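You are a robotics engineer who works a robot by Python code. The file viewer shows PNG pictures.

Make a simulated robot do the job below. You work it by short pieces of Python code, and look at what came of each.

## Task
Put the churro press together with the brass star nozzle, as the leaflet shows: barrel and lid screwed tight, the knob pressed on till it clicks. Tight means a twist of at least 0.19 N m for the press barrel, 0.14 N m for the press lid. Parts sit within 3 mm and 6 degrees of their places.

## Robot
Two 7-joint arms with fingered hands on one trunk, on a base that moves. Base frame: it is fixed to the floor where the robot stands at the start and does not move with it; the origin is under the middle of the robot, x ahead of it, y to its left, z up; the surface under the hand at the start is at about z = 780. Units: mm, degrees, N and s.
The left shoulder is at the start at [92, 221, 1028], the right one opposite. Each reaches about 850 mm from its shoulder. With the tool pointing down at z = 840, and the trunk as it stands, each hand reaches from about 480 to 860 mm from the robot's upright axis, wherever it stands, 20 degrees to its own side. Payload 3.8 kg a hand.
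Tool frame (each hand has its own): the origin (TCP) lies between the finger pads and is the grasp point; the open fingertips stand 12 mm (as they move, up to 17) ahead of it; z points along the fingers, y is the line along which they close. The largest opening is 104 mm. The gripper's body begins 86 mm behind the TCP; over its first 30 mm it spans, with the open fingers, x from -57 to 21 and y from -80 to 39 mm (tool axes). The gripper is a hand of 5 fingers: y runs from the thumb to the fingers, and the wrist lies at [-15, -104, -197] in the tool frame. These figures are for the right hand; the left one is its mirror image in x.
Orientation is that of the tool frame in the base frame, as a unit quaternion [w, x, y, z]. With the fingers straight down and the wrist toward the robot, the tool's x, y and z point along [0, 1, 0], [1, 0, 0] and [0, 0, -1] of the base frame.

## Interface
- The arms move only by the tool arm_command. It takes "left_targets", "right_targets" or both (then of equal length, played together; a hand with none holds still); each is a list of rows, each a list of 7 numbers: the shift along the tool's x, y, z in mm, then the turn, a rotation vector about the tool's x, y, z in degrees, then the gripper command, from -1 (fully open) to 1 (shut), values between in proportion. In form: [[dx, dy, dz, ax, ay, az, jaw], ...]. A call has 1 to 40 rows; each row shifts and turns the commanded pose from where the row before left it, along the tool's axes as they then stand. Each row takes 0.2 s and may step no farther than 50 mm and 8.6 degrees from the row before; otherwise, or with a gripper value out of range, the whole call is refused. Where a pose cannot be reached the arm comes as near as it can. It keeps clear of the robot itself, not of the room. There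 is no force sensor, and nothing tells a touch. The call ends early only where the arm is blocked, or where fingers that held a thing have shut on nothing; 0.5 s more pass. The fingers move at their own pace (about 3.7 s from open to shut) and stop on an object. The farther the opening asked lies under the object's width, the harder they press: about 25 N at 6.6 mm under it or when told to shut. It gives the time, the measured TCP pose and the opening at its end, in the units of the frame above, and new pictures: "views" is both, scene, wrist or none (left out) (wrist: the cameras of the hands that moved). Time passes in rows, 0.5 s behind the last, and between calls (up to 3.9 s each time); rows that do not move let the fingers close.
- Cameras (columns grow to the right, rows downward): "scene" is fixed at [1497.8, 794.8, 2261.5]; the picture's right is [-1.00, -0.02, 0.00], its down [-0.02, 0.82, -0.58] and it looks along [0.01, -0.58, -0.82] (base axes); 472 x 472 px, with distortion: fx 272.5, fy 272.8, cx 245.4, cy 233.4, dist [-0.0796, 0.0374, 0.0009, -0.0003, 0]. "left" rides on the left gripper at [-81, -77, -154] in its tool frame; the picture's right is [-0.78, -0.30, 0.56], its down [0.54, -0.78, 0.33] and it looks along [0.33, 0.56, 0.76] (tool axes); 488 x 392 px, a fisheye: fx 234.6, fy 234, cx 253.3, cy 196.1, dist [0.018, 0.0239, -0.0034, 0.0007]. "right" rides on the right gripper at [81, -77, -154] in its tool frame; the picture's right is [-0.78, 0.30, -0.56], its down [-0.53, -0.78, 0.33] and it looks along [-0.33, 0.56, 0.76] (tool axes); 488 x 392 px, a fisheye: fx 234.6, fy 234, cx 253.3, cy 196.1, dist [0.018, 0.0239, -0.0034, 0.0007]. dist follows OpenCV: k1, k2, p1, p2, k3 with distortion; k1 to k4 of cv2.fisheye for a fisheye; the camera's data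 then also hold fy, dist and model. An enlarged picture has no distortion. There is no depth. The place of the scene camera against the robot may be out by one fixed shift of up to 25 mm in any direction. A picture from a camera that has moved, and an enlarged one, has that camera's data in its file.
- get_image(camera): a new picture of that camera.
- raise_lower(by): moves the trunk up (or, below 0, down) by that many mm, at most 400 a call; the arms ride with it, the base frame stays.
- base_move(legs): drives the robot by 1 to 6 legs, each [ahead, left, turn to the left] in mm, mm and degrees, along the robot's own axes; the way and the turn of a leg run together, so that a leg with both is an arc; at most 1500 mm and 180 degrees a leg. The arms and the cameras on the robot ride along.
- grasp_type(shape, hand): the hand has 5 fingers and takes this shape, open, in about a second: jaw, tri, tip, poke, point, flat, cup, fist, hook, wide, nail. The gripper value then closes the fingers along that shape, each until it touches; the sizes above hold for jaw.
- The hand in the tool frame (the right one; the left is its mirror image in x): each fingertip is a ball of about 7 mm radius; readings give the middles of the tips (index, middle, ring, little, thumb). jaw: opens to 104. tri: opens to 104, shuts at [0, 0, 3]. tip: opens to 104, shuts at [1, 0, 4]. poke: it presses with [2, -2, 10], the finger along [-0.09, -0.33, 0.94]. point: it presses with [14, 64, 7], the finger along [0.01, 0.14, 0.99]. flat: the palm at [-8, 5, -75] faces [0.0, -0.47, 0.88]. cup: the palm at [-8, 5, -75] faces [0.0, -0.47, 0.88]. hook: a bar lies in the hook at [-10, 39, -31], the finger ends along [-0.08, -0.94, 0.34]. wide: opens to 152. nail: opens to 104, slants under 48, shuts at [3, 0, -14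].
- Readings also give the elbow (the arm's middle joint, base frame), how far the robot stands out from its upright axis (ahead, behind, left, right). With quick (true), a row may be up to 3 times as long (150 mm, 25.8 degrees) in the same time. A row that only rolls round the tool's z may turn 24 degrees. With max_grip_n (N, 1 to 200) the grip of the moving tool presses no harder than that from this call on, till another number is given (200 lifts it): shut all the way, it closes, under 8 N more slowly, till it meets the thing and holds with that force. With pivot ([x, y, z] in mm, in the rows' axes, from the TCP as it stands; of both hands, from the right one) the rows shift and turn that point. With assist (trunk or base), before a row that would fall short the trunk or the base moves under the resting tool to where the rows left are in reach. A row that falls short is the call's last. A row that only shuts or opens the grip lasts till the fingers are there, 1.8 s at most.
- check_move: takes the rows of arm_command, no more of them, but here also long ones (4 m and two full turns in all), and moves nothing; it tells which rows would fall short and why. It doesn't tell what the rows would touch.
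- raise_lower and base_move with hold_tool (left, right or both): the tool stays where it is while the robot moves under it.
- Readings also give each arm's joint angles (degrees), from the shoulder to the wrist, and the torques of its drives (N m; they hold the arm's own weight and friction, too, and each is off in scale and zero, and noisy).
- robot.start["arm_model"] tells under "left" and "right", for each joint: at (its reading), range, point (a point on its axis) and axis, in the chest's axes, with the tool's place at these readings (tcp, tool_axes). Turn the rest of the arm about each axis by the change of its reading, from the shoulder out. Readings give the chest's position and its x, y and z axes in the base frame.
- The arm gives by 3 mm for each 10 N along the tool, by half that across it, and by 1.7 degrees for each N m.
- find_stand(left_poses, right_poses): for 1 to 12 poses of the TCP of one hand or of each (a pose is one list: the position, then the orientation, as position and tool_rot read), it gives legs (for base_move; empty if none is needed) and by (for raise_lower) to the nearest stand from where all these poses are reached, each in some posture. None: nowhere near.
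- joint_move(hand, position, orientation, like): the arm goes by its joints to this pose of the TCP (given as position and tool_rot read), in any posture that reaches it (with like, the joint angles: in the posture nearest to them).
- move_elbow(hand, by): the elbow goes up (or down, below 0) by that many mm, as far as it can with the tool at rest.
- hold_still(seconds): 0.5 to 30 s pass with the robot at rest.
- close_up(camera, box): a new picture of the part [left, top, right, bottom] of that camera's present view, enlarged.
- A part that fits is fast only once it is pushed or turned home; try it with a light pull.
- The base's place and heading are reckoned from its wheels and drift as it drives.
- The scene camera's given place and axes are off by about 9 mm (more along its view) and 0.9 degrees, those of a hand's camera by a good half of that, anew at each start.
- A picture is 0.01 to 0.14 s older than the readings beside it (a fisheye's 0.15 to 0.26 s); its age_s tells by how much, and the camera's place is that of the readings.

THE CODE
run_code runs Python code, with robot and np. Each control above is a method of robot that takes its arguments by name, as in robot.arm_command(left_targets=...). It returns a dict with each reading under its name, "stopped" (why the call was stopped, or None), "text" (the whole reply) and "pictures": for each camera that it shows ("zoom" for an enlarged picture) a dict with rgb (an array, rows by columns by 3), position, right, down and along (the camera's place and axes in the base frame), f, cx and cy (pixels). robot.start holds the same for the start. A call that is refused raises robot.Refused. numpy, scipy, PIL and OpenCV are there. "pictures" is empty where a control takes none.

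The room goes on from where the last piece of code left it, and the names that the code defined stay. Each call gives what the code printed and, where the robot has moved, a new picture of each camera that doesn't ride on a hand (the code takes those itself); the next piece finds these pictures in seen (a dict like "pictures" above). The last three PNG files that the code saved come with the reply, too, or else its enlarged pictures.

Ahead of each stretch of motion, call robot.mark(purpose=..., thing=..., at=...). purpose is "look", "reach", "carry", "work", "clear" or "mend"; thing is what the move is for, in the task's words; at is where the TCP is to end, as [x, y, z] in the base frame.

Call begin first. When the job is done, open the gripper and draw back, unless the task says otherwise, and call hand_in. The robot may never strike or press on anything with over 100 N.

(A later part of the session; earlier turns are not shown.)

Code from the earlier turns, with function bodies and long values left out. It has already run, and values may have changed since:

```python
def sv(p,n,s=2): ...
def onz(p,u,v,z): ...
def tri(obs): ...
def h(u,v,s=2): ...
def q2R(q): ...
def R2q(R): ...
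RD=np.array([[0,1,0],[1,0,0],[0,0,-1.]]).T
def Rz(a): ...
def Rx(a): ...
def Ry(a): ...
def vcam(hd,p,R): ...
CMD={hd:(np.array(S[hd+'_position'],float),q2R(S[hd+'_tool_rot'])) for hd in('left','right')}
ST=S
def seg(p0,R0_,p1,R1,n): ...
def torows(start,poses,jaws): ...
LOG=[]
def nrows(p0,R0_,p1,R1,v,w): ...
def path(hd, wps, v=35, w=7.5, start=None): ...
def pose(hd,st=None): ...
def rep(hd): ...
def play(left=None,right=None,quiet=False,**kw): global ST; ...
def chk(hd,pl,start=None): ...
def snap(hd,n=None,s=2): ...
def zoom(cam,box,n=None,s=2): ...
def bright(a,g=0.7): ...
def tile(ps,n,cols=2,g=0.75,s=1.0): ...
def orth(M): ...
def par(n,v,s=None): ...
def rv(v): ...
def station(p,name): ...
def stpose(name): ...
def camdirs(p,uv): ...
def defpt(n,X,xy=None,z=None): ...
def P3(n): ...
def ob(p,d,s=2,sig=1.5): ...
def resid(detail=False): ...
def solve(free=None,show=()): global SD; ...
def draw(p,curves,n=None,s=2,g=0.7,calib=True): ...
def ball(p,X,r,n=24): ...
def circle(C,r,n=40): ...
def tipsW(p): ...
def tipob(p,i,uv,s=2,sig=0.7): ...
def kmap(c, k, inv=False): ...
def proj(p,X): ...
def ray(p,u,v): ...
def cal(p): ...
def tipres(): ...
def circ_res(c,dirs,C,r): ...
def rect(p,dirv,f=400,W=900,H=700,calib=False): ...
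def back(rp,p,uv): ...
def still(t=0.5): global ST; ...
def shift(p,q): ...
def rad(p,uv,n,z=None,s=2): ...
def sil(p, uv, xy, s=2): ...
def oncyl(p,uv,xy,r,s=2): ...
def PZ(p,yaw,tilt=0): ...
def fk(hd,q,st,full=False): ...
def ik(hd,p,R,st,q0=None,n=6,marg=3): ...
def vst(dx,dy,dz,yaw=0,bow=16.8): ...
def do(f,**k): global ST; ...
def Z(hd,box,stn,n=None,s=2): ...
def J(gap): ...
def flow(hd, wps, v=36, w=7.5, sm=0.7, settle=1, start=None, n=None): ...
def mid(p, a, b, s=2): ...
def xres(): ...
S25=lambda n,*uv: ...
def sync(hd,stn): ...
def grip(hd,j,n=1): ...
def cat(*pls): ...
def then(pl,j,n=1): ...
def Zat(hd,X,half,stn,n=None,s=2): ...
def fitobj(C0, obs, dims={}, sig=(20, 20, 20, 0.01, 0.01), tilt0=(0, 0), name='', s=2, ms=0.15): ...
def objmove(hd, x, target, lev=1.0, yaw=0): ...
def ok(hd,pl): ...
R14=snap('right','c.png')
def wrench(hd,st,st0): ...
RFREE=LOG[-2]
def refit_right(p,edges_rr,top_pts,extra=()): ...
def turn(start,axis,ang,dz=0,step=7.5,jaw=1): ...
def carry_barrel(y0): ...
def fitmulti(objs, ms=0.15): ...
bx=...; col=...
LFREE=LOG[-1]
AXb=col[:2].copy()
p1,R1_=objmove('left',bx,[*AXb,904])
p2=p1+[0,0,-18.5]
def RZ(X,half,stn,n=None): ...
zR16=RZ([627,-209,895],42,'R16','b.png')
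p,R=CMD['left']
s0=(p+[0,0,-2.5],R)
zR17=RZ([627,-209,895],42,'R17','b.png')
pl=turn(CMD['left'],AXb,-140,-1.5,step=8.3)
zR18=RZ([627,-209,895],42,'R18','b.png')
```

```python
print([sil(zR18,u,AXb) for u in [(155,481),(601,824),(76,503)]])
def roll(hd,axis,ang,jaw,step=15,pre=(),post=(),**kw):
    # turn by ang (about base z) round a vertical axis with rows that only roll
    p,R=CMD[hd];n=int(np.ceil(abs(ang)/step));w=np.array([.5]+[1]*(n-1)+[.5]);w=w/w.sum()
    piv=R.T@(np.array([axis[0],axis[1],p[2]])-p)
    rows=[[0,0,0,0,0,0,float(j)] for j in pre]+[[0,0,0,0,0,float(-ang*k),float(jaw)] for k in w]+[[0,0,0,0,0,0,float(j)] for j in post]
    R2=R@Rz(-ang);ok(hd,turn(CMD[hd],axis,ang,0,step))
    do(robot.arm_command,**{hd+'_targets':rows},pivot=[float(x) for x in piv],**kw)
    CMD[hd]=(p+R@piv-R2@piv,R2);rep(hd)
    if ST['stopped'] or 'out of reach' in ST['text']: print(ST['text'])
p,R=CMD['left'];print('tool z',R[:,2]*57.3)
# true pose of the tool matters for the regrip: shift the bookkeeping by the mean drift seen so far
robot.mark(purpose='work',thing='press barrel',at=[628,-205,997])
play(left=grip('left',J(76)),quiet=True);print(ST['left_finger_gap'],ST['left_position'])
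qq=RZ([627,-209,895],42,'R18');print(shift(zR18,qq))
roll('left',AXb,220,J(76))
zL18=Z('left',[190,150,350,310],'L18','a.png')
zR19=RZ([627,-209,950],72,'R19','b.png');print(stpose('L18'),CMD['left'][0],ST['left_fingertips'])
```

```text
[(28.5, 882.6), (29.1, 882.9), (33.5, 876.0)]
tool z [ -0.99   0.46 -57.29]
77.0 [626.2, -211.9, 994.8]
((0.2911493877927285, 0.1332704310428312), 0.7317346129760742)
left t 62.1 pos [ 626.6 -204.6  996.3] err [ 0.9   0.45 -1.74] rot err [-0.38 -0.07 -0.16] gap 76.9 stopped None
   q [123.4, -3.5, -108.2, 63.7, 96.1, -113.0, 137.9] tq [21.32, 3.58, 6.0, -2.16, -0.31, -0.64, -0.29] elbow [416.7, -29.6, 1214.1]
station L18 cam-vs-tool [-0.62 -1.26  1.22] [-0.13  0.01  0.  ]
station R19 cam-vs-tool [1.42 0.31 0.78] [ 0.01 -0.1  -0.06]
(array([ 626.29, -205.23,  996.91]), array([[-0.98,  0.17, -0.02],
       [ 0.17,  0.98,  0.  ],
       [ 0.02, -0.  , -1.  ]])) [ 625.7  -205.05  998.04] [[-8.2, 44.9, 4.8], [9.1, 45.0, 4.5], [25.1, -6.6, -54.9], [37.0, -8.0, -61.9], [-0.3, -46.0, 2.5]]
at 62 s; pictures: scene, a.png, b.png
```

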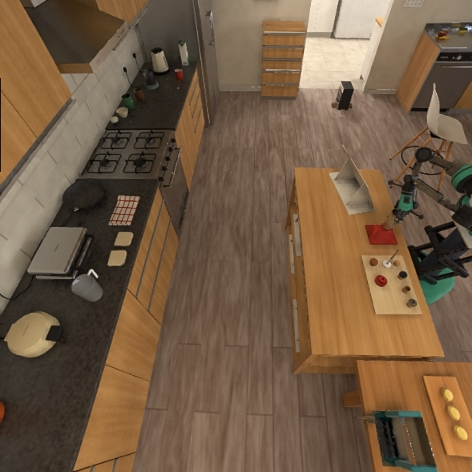

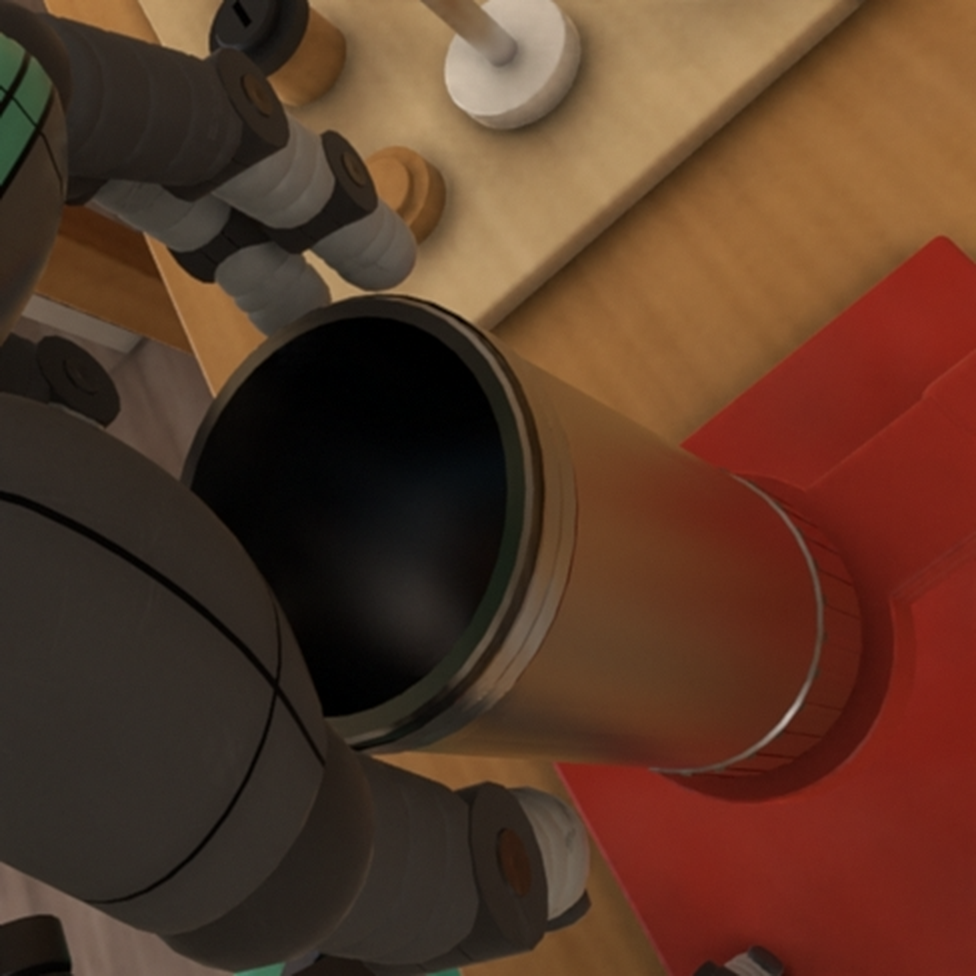

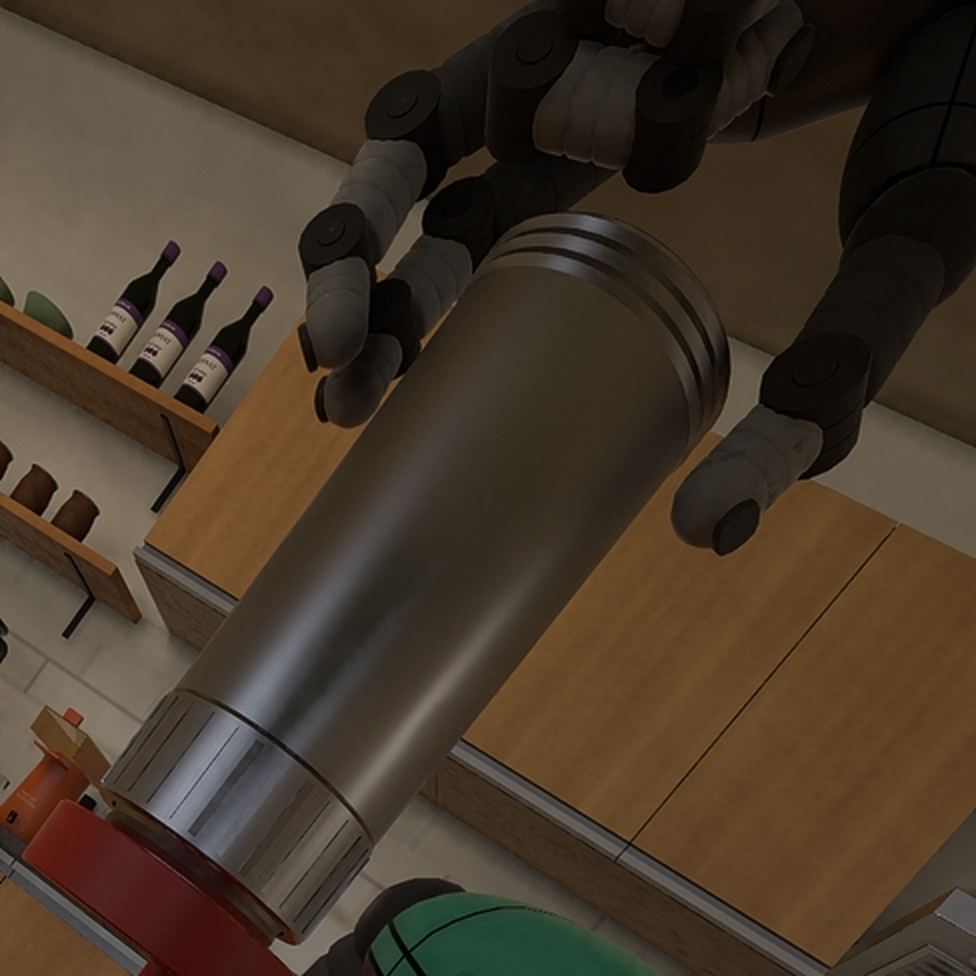

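```python
sync('left','L18')
AXb=np.array([627.2,-209.0])
R=Rz(80)@RD;p=np.array([*AXb,998.5])+R@[0,3.3,0]
robot.mark(purpose='work',thing='press barrel',at=[*AXb,996])
play(left=ok('left',([(p,R)]*3,[J(64),1,1])),max_grip_n=11);print(ST['left_fingertips'])
zL19=Z('left',[280,215,350,285],'L19')
play(left=ok('left',then(turn(CMD['left'],AXb,-100,-1.6,step=8.4),1,1)))
print(ST['left_fingertips'],wrench('right',ST,RFREE))
zL20=Z('left',[280,215,350,285],'L20');tile([zL19,zL20],'a.png',s=1.2)
zR20=RZ([627,-209,895],42,'R20','b.png')
```

```text
left t 64.4 pos [ 628.9 -205.3  998.1] err [ 1.13  0.45 -0.4 ] rot err [-0.08  0.35  0.02] gap 47.6 stopped None
   q [122.1, -3.1, -106.2, 63.7, 93.6, -114.0, 138.0] tq [21.67, 3.54, 6.46, -2.23, -0.29, -1.06, -0.26] elbow [420.1, -29.6, 1208.7]
[[-8.3, 26.9, 3.7], [8.8, 26.6, 3.6], [24.9, -7.0, -62.0], [35.4, -7.0, -66.7], [-0.4, -37.2, 3.6]]
station L19 cam-vs-tool [ 0.12 -0.51 -0.96] [ 0.15 -0.07  0.06]
left t 67.4 pos [ 631.7 -210.8  997.1] err [ 1.4  -0.67  0.2 ] rot err [-0.09 -0.07  0.05] gap 46.8 stopped None
   q [124.0, 29.6, -102.5, 102.2, 78.9, -63.0, 58.1] tq [20.51, 2.03, 9.0, -2.69, -0.62, 0.44, -0.31] elbow [395.7, 133.5, 1210.7]
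[[-8.3, 26.9, 3.7], [8.8, 26.6, 3.6], [25.9, -4.4, -65.0], [37.1, -5.8, -70.3], [0.4, -38.7, 2.8]] [0.51 2.02 9.55]
station L20 cam-vs-tool [-0.31 -1.17 -0.44] [ 0.09 -0.03  0.1 ]
station R20 cam-vs-tool [1.41 0.43 0.75] [ 0.05 -0.05 -0.16]
at 67 s; pictures: scene, a.png, b.png
```

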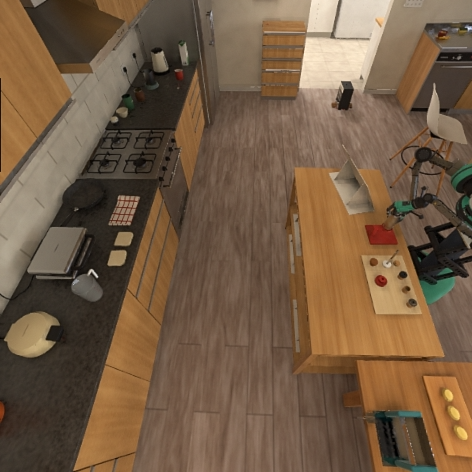

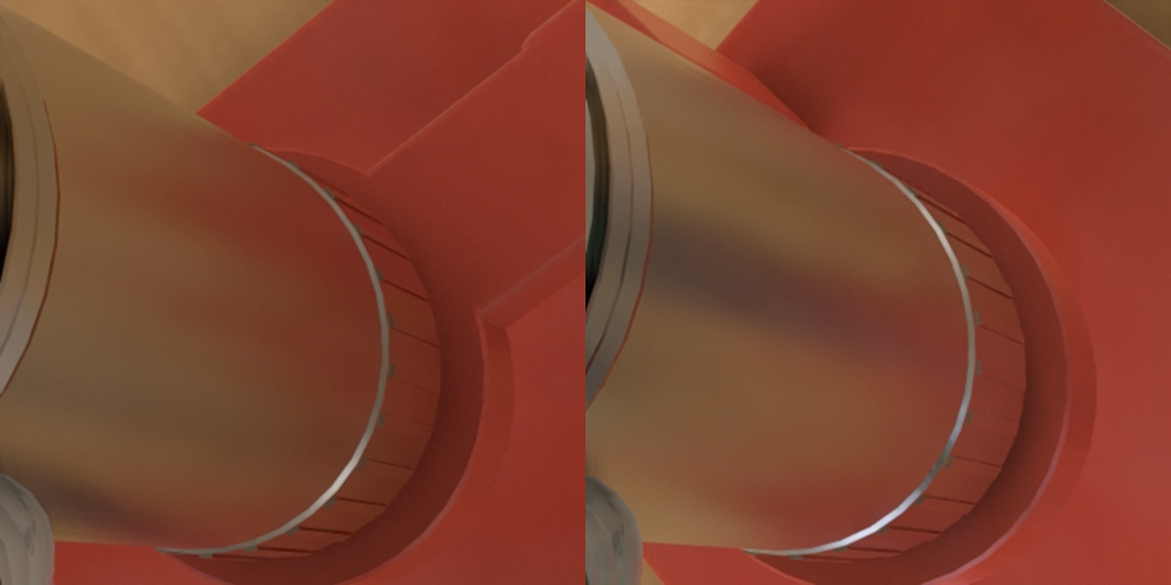

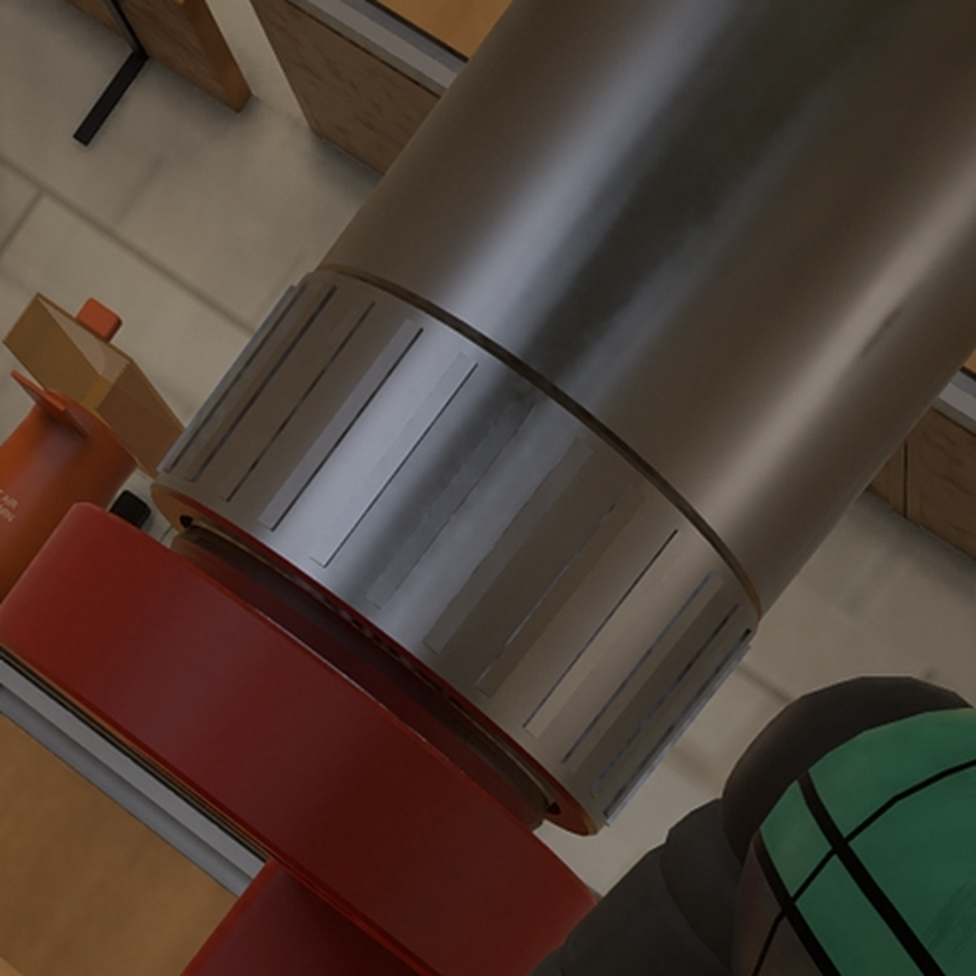

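```python
print([sil(zR20,u,AXb) for u in [(150,491),(596,834),(77,503)]])
play(left=ok('left',then(turn(CMD['left'],AXb,-125,-1.4,step=8.4),1,1)))
print(ST['left_fingertips'],wrench('right',ST,RFREE))
zL21=Z('left',[280,215,350,285],'L21');tile([zL19,zL21],'a.png',s=1.2)
zR21=RZ([627,-209,895],42,'R21','b.png')
```

```text
[(28.6, 881.6), (29.1, 882.0), (33.8, 876.2)]
left t 70.7 pos [ 625.2 -212.6  994. ] err [ 0.7  -1.71 -1.5 ] rot err [0.16 0.56 0.23] gap 46.1 stopped None
   q [104.8, 2.3, -79.7, 38.0, 121.7, -109.9, -99.5] tq [24.93, 0.78, 5.68, 0.91, 0.34, -0.19, -0.32] elbow [438.8, 0.2, 1138.0]
[[-8.7, 28.2, 4.2], [9.3, 28.1, 4.1], [25.9, -4.4, -65.0], [37.1, -5.8, -70.3], [0.6, -37.0, 2.6]] [0.92 2.72 9.16]
station L21 cam-vs-tool [-0.26  0.75  1.02] [-0.05 -0.08 -0.11]
station R21 cam-vs-tool [1.31 0.35 0.77] [ 0.02 -0.09 -0.05]
at 71 s; pictures: scene, a.png, b.png
```

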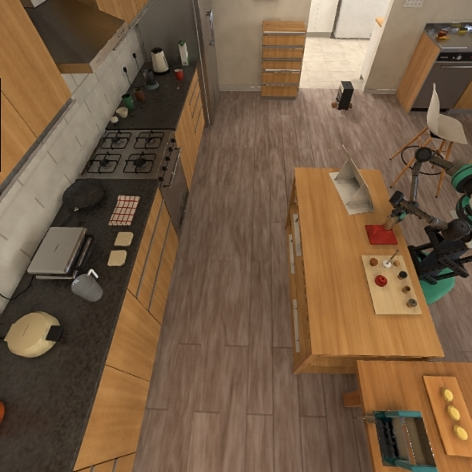

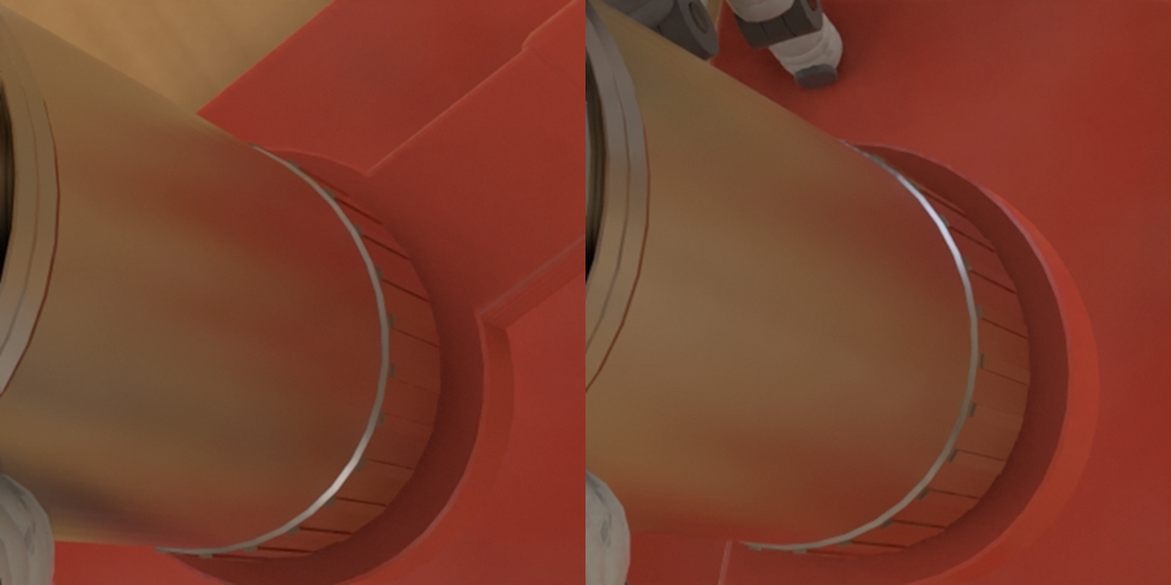

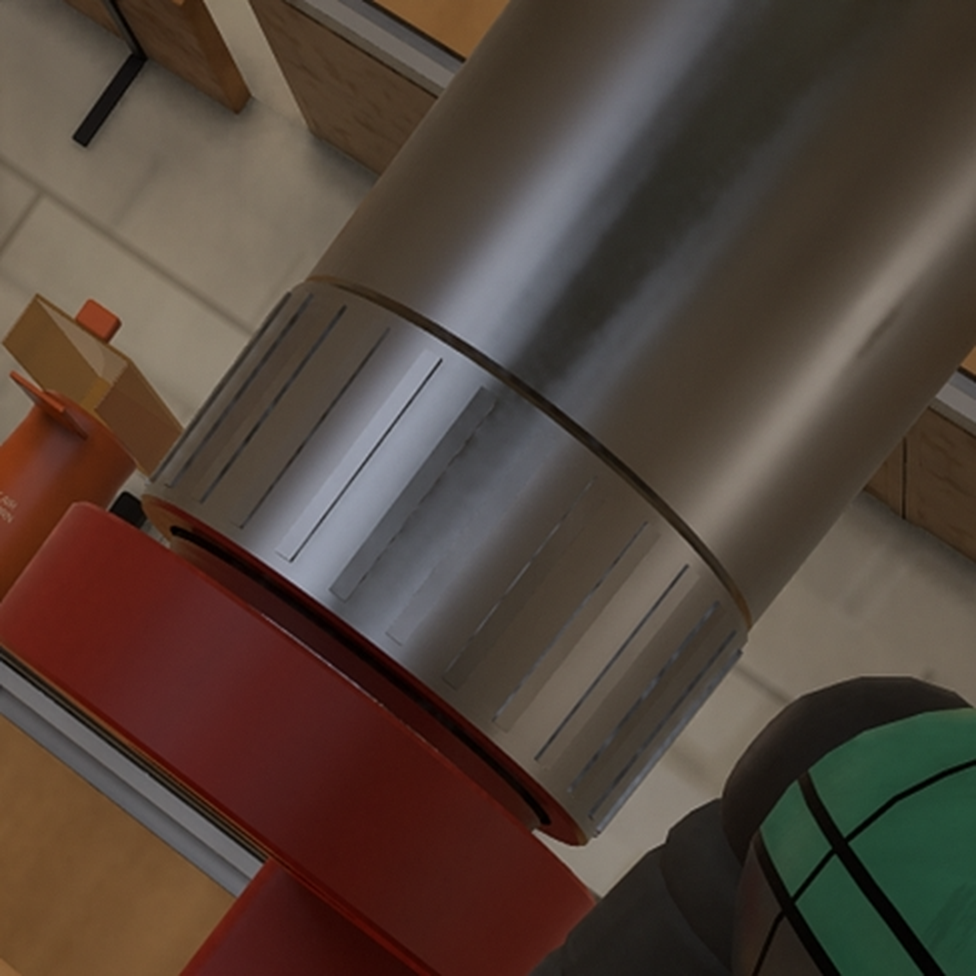

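```python
print([sil(zR21,u,AXb) for u in [(140,503),(585,845),(76,503)]])
robot.mark(purpose='work',thing='press barrel',at=[*AXb,994])
roll('left',AXb,225,J(76),pre=[J(76)])
play(left=grip('left',1,2),max_grip_n=11);print(ST['left_fingertips'])
zL22=Z('left',[280,215,350,285],'L22');zR22=RZ([627,-209,895],42,'R22');print(shift(zR21,zR22))
play(left=ok('left',then(turn(CMD['left'],AXb,-105,-1.2,step=8.4),1,1)))
print(ST['left_fingertips'],wrench('right',ST,RFREE))
zL23=Z('left',[280,215,350,285],'L23');tile([zL22,zL23],'a.png',s=1.2)
zR23=RZ([627,-209,895],42,'R23','b.png')
```

```text
[(28.5, 880.1), (29.1, 880.4), (33.7, 876.1)]
left t 75.6 pos [ 628.3 -206.3  995.3] err [ 0.53 -0.55 -0.2 ] rot err [0.12 0.1  0.24] gap 77.1 stopped None
   q [122.5, -3.5, -106.9, 63.4, 94.1, -113.7, 138.3] tq [20.27, 2.63, 6.15, -2.26, -0.23, -0.85, -0.26] elbow [421.5, -30.6, 1210.1]
left t 78.2 pos [ 628.3 -206.4  994.9] err [ 0.53 -0.65 -0.6 ] rot err [0.12 0.1  0.13] gap 47.2 stopped None
   q [122.5, -3.4, -106.9, 63.6, 94.1, -113.6, 138.2] tq [21.2, 3.01, 6.8, -2.22, -0.17, -0.84, -0.29] elbow [421.5, -30.6, 1210.1]
[[-8.2, 26.8, 3.7], [8.2, 28.9, 4.0], [25.5, -7.5, -62.1], [35.5, -7.8, -68.4], [0.2, -35.5, 3.4]]
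station L22 cam-vs-tool [ 1.14 -0.49  1.17] [0.02 0.02 0.01]
station R22 cam-vs-tool [1.38 0.42 0.76] [-0.02 -0.12 -0.19]
((0.08127619561955157, -0.06097969531319336), 0.6836335306396485)
left t 81.2 pos [ 629.6 -212.5  992.6] err [-0.59 -2.11 -1.7 ] rot err [ 0.19  0.12 -0.  ] gap 46.8 stopped None
   q [123.0, 30.4, -102.4, 101.7, 80.6, -60.4, 51.8] tq [19.49, 2.04, 9.24, -3.04, -0.74, 0.15, -0.41] elbow [397.7, 139.5, 1205.0]
[[-8.2, 26.8, 3.7], [7.8, 29.1, 4.4], [24.5, -4.1, -65.9], [36.6, -5.4, -69.6], [-0.7, -37.2, 3.0]] [0.15 1.7  9.47]
station L23 cam-vs-tool [1.08 0.3  1.36] [-0.08 -0.    0.01]
station R23 cam-vs-tool [1.43 0.41 0.8 ] [ 0.02 -0.1  -0.07]
at 81 s; pictures: scene, a.png, b.png
```

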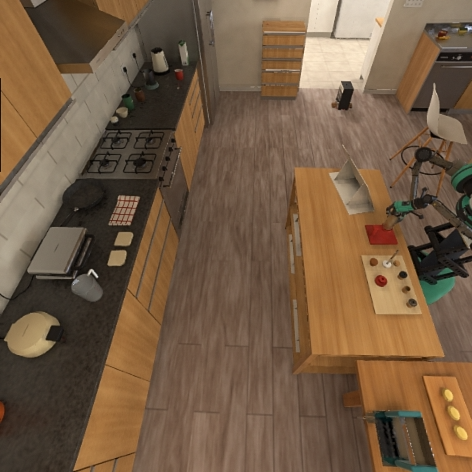

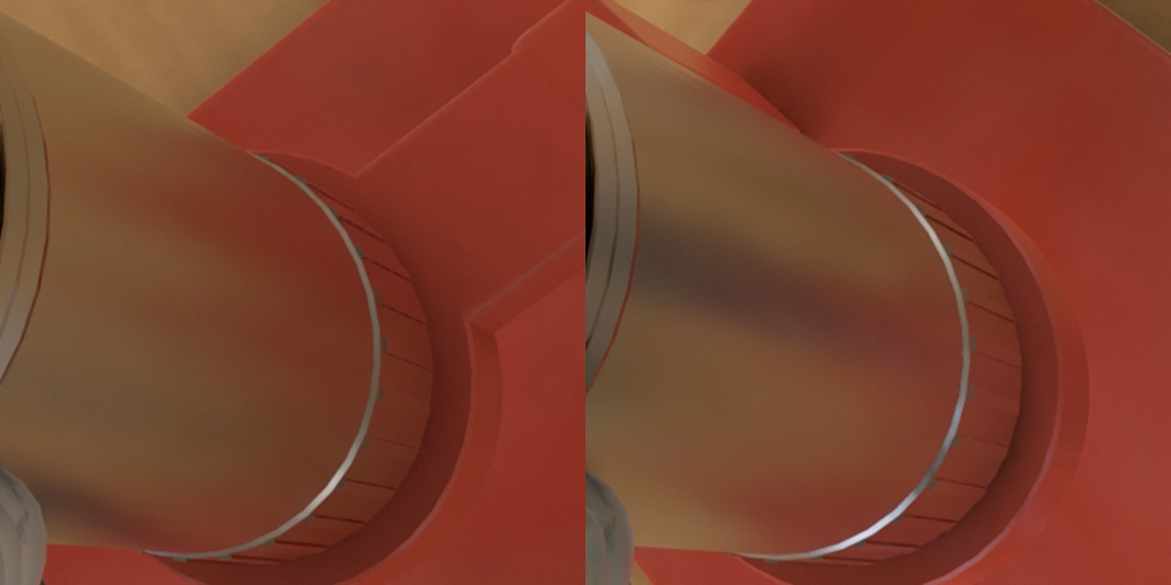

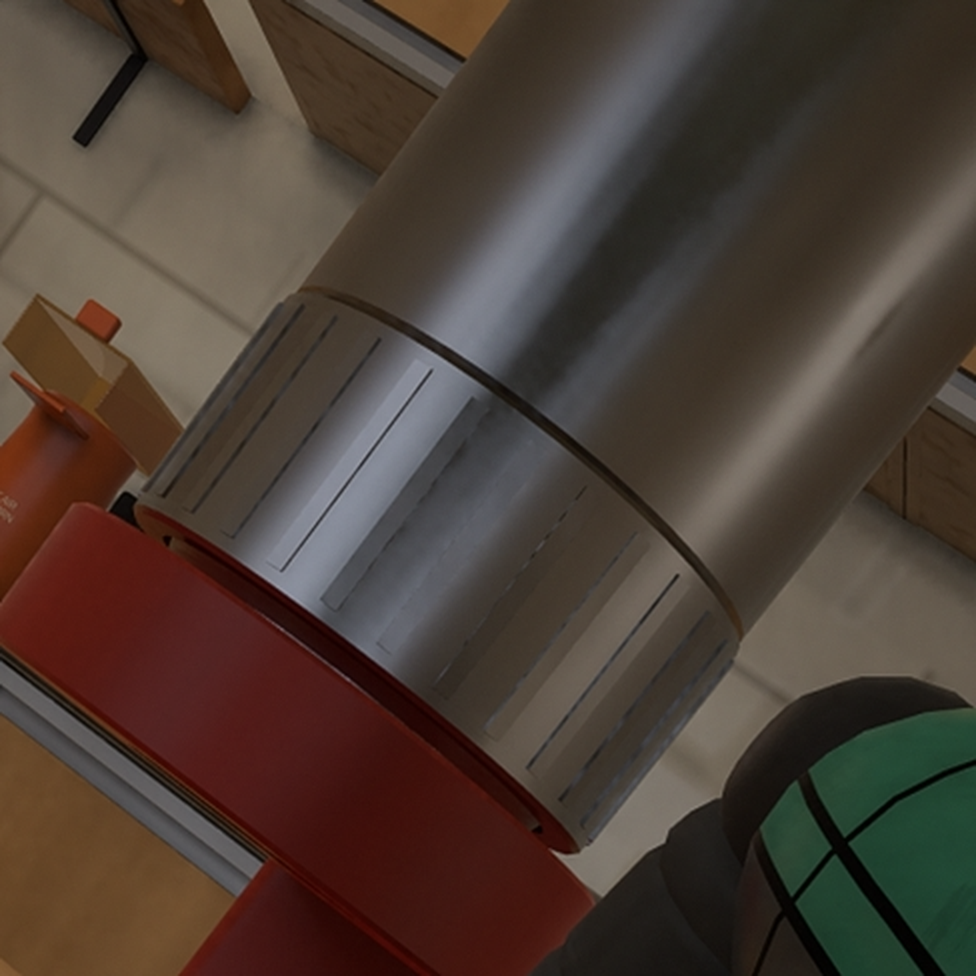

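```python
print([sil(zR23,u,AXb) for u in [(132,513),(577,854),(76,503)]])
play(left=ok('left',then(turn(CMD['left'],AXb,-60,-.7,step=8.4),1,1)))
print(ST['left_fingertips'],wrench('right',ST,RFREE))
zL24=Z('left',[280,215,350,285],'L24');tile([zL22,zL24],'a.png',s=1.2)
zR24=RZ([627,-209,895],42,'R24','b.png')
```

```text
[(28.6, 878.9), (29.0, 879.3), (33.7, 876.1)]
left t 83.2 pos [ 626.4 -213.4  992.5] err [-1.09 -1.11 -1.1 ] rot err [ 0.    0.   -0.07] gap 46.8 stopped None
   q [108.1, 29.3, -87.2, 82.0, 116.2, -66.3, -35.3] tq [22.64, 2.69, 10.47, -1.78, -0.24, 1.14, -0.5] elbow [414.3, 133.4, 1146.3]
[[-8.2, 26.8, 3.7], [7.8, 29.1, 4.4], [24.5, -4.1, -65.9], [36.6, -5.4, -69.6], [-0.6, -37.8, 2.5]] [0.79 1.75 9.27]
station L24 cam-vs-tool [0.1  0.15 0.36] [-0.04  0.12  0.01]
station R24 cam-vs-tool [1.41 0.38 0.72] [ 0.01 -0.08 -0.07]
at 83 s; pictures: scene, a.png, b.png
```

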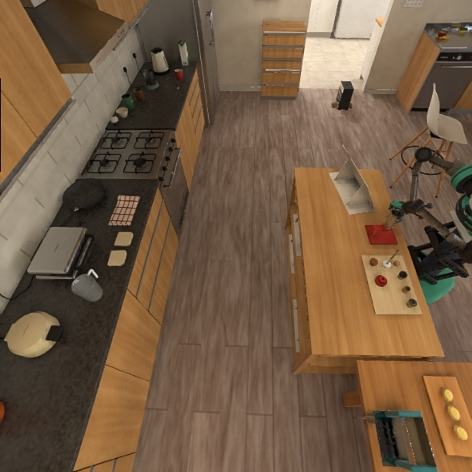

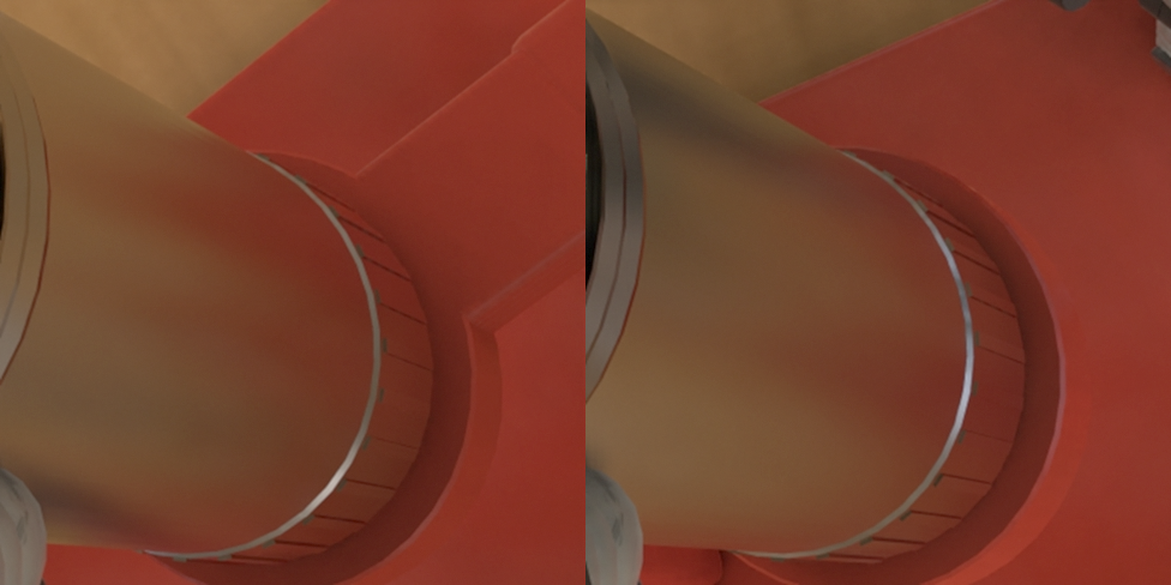

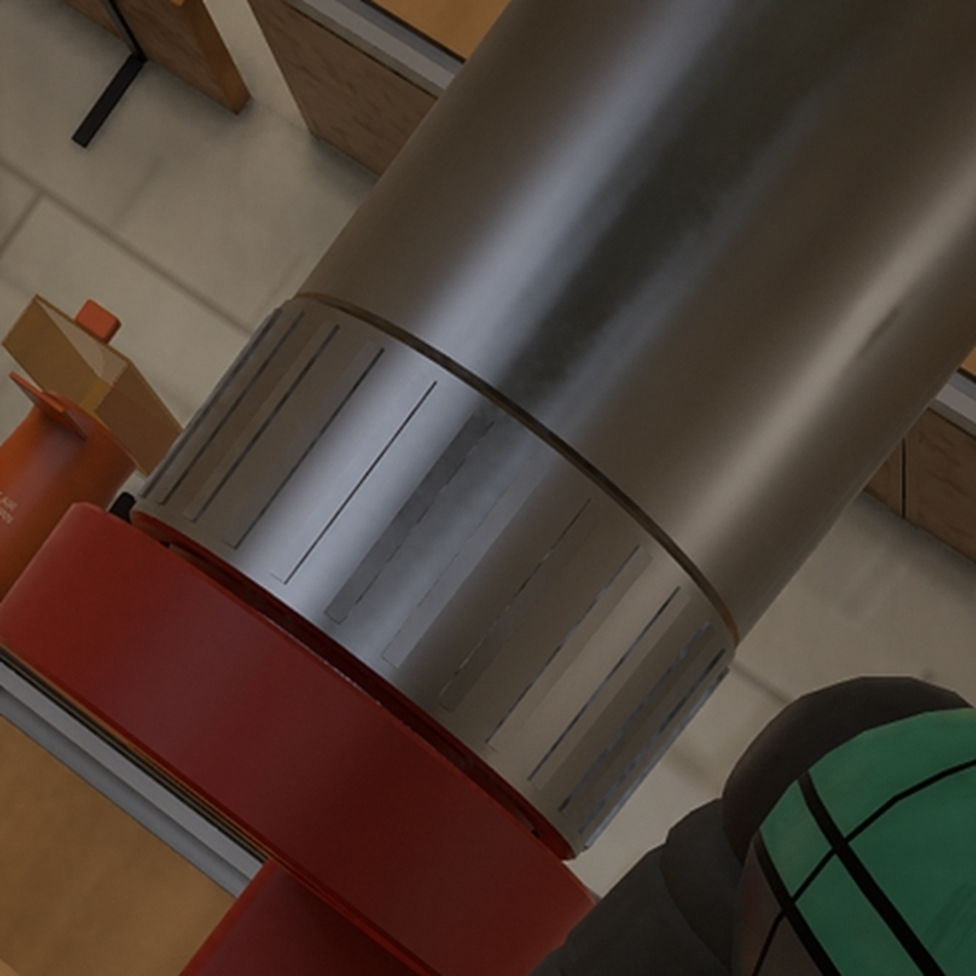

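```python
print([sil(zR24,u,AXb) for u in [(128,519),(573,860),(76,503)]])
play(left=ok('left',then(turn(CMD['left'],AXb,-40,-.45,step=8),1,1)))
print(ST['left_fingertips'],wrench('right',ST,RFREE))
zL25=Z('left',[280,215,350,285],'L25');tile([zL22,zL25],'a.png',s=1.2)
zR25=RZ([627,-209,895],42,'R25','b.png')
```

```text
[(28.6, 878.1), (29.1, 878.5), (33.7, 876.1)]
left t 84.5 pos [ 624.8 -211.9  992.7] err [-0.51 -0.2  -0.45] rot err [-0.11  0.03  0.2 ] gap 46.8 stopped None
   q [104.4, 13.9, -81.3, 55.7, 124.6, -93.9, -78.6] tq [25.49, 1.2, 9.05, -0.79, 0.07, 1.95, -0.58] elbow [435.7, 58.2, 1137.3]
[[-9.4, 27.9, 2.9], [8.0, 29.5, 4.1], [24.5, -4.1, -65.9], [36.6, -5.4, -69.6], [-0.8, -36.0, 3.9]] [1.94 2.29 8.51]
station L25 cam-vs-tool [-0.58  0.23  0.66] [0.1  0.1  0.01]
station R25 cam-vs-tool [1.37 0.33 0.79] [-0.02 -0.14 -0.08]
at 84 s; pictures: scene, a.png, b.png
```

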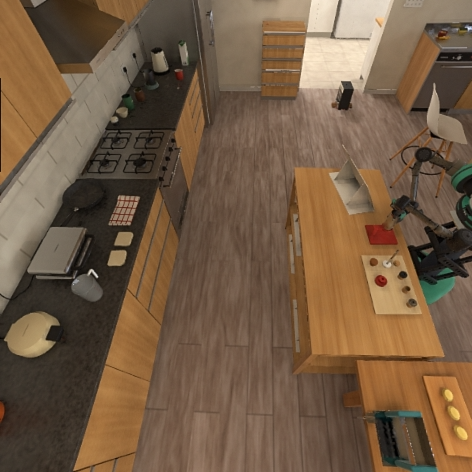

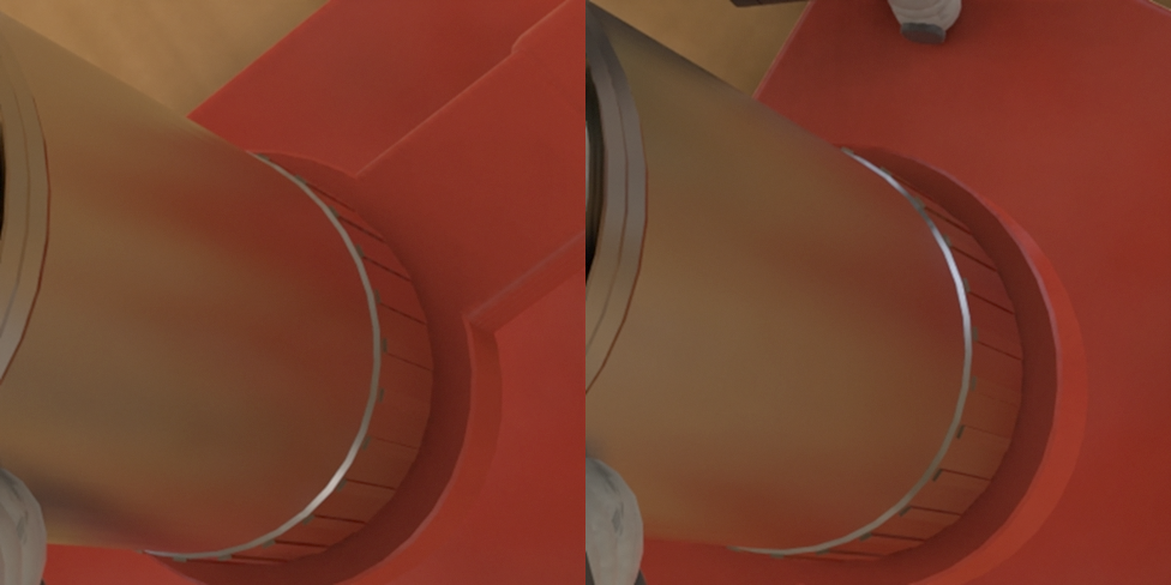

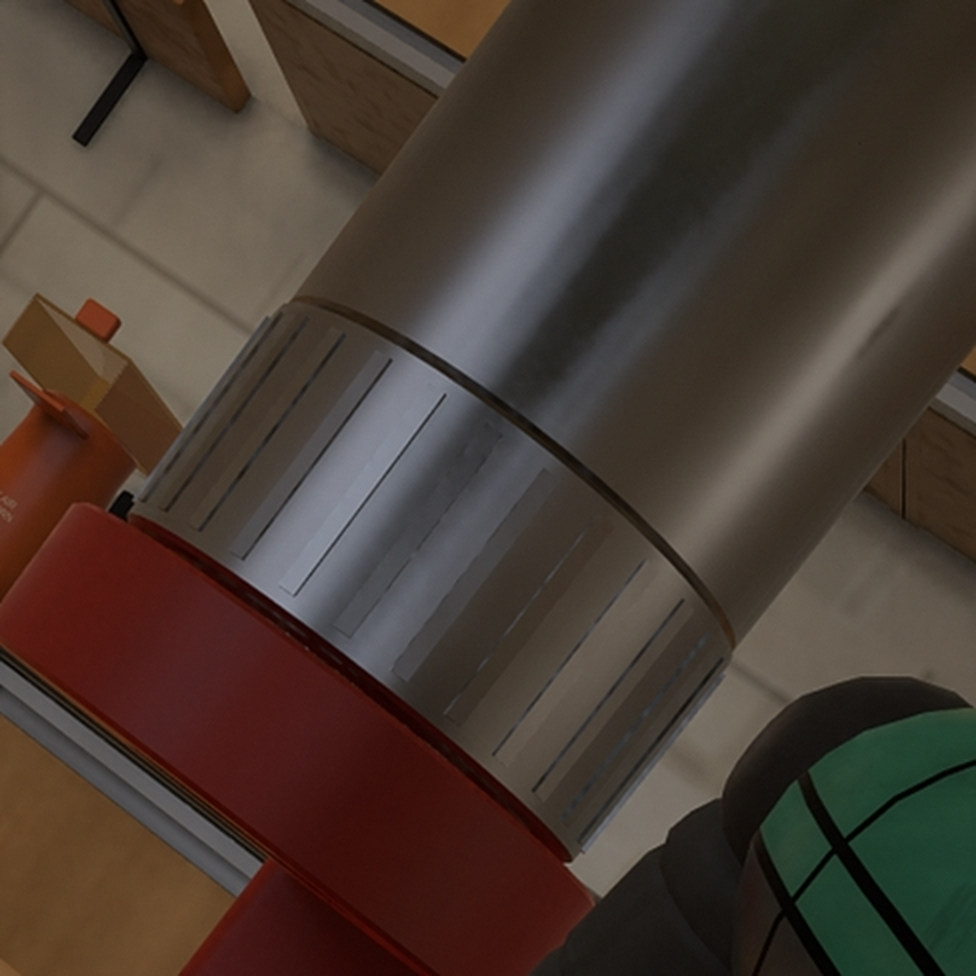

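```python
def wrench6(hd,st,st0,at=None):
    a,B,P,A=fk(hd,st[hd+'_joint angles'],st,True)
    if at is not None: a=a+(np.array(at)-st[hd+'_position'])
    Jt=np.concatenate([np.cross(A,a-P)/1000,A],1);dt=np.array(st[hd+'_joint torques'])-st0[hd+'_joint torques'];w=1/np.array([.5,.5,.35,.35,.08,.08,.05])
    M=np.concatenate([Jt*w[:,None],np.diag(1/np.array([20,20,20,.3,.3,2]))]);x=np.linalg.lstsq(M,np.concatenate([dt*w,np.zeros(6)]),rcond=None)[0]
    return -x,np.sqrt(np.diag(np.linalg.inv(M.T@M)))
play(left=ok('left',then(turn(CMD['left'],AXb,-18,-.2,step=6),1,1)));A1=LOG[-1]
zL26=Z('left',[280,215,350,285],'L26');tile([zL25,zL26],'a.png',s=1.2)
zR26=RZ([627,-209,895],42,'R26','b.png')
play(left=grip('left',J(76)));print(wrench6('left',A1,LOG[-1],[*AXb,989]))
```

```text
left t 85.4 pos [ 623.8 -212.3  991.4] err [-0.76 -1.31 -1.55] rot err [ 0.1  -0.05  0.02] gap 46.6 stopped None
   q [105.0, 3.8, -80.8, 40.4, 122.8, -107.7, -97.6] tq [25.19, 0.42, 6.16, -0.25, 0.05, 2.02, -0.68] elbow [438.1, 6.7, 1136.7]
station L26 cam-vs-tool [1.5  1.39 0.05] [0.13 0.09 0.05]
station R26 cam-vs-tool [1.38 0.44 0.79] [-0.03 -0.03 -0.01]
left t 87.1 pos [ 626.5 -211.8  991.2] err [ 1.94 -0.81 -1.75] rot err [0.46 0.15 0.02] gap 77.0 stopped None
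   q [105.1, 3.4, -81.0, 39.7, 122.7, -107.9, -97.7] tq [23.8, 0.47, 6.09, 1.1, 0.56, -0.14, -0.26] elbow [439.0, 5.3, 1137.8]
(array([-9.86,  4.52,  0.2 ,  0.03, -0.07, -0.03]), array([1.46, 0.82, 0.82, 0.18, 0.27, 0.13]))
at 87 s; pictures: scene, a.png, b.png
```

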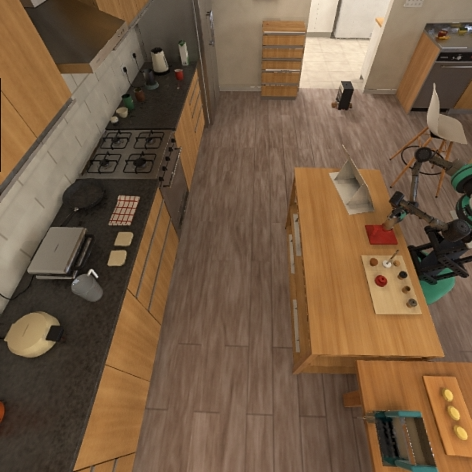

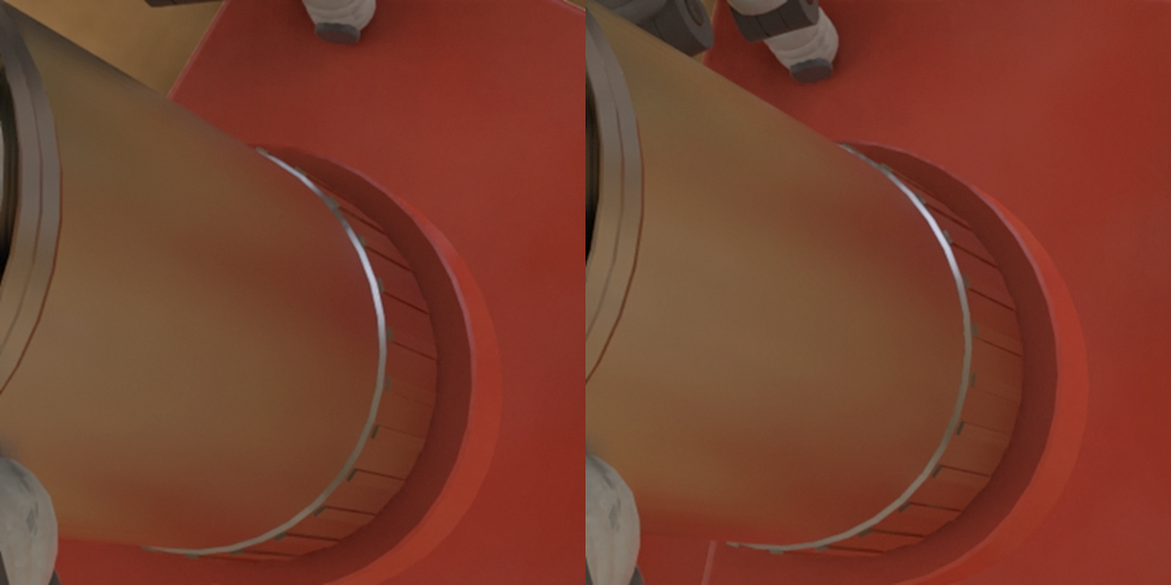

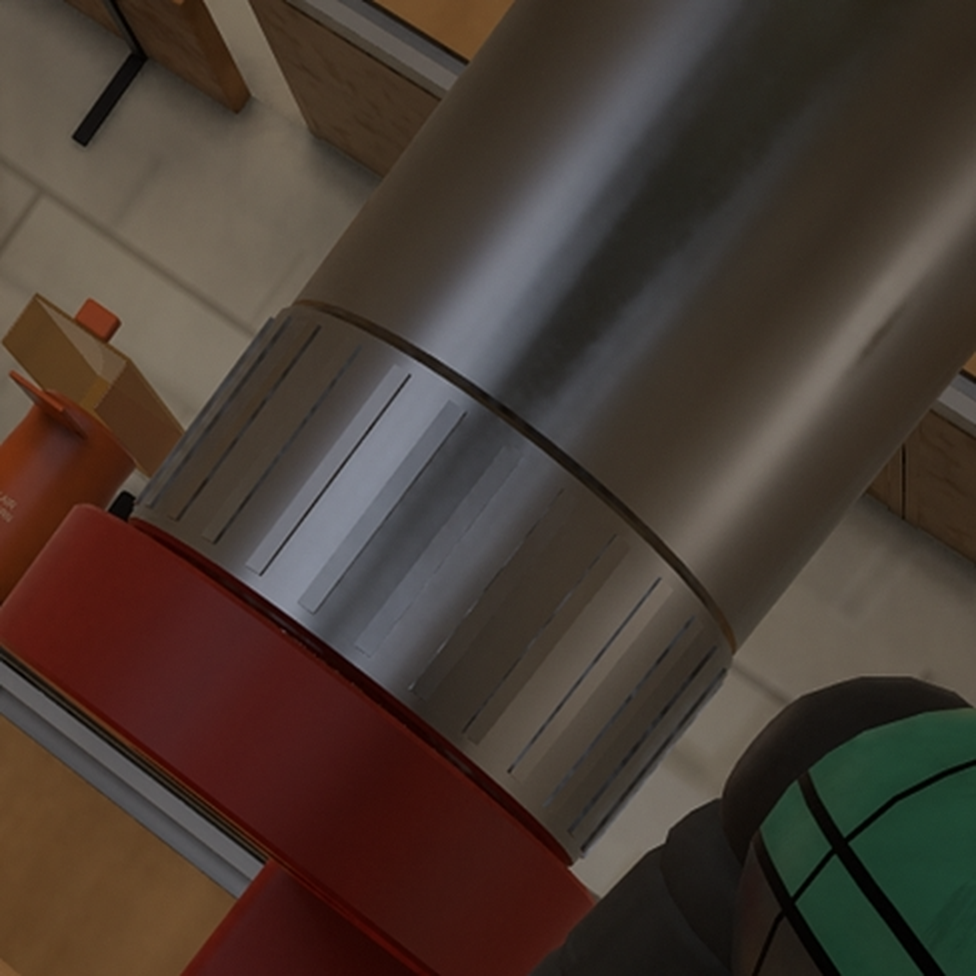

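```python
robot.mark(purpose='work',thing='press barrel',at=[*AXb,992])
roll('left',AXb-np.array([.7,-.4]),188,J(76))
zL27=Z('left',[190,150,350,310],'L27','a.png')
zR27=RZ([627,-209,950],72,'R27','b.png');zR27b=RZ([627,-209,895],42,'R27','c.png');print(stpose('L27')[0],CMD['left'][0])
```

```text
left t 90.3 pos [ 630.  -206.7  991.7] err [ 1.92 -0.73 -1.25] rot err [0.   0.   0.23] gap 77.1 stopped None
   q [127.9, 7.7, -108.1, 85.5, 85.5, -96.5, 116.9] tq [19.42, 2.04, 8.03, -2.81, -0.36, -0.58, -0.28] elbow [415.6, 26.9, 1234.8]
station L27 cam-vs-tool [ 0.33 -0.94  0.39] [-0.06 -0.03 -0.01]
station R27 cam-vs-tool [1.39 0.36 0.78] [-0.01 -0.12 -0.21]
[ 630.17 -207.17  991.89] [ 628.08 -205.97  992.95]
at 90 s; pictures: scene, a.png, b.png, c.png
```

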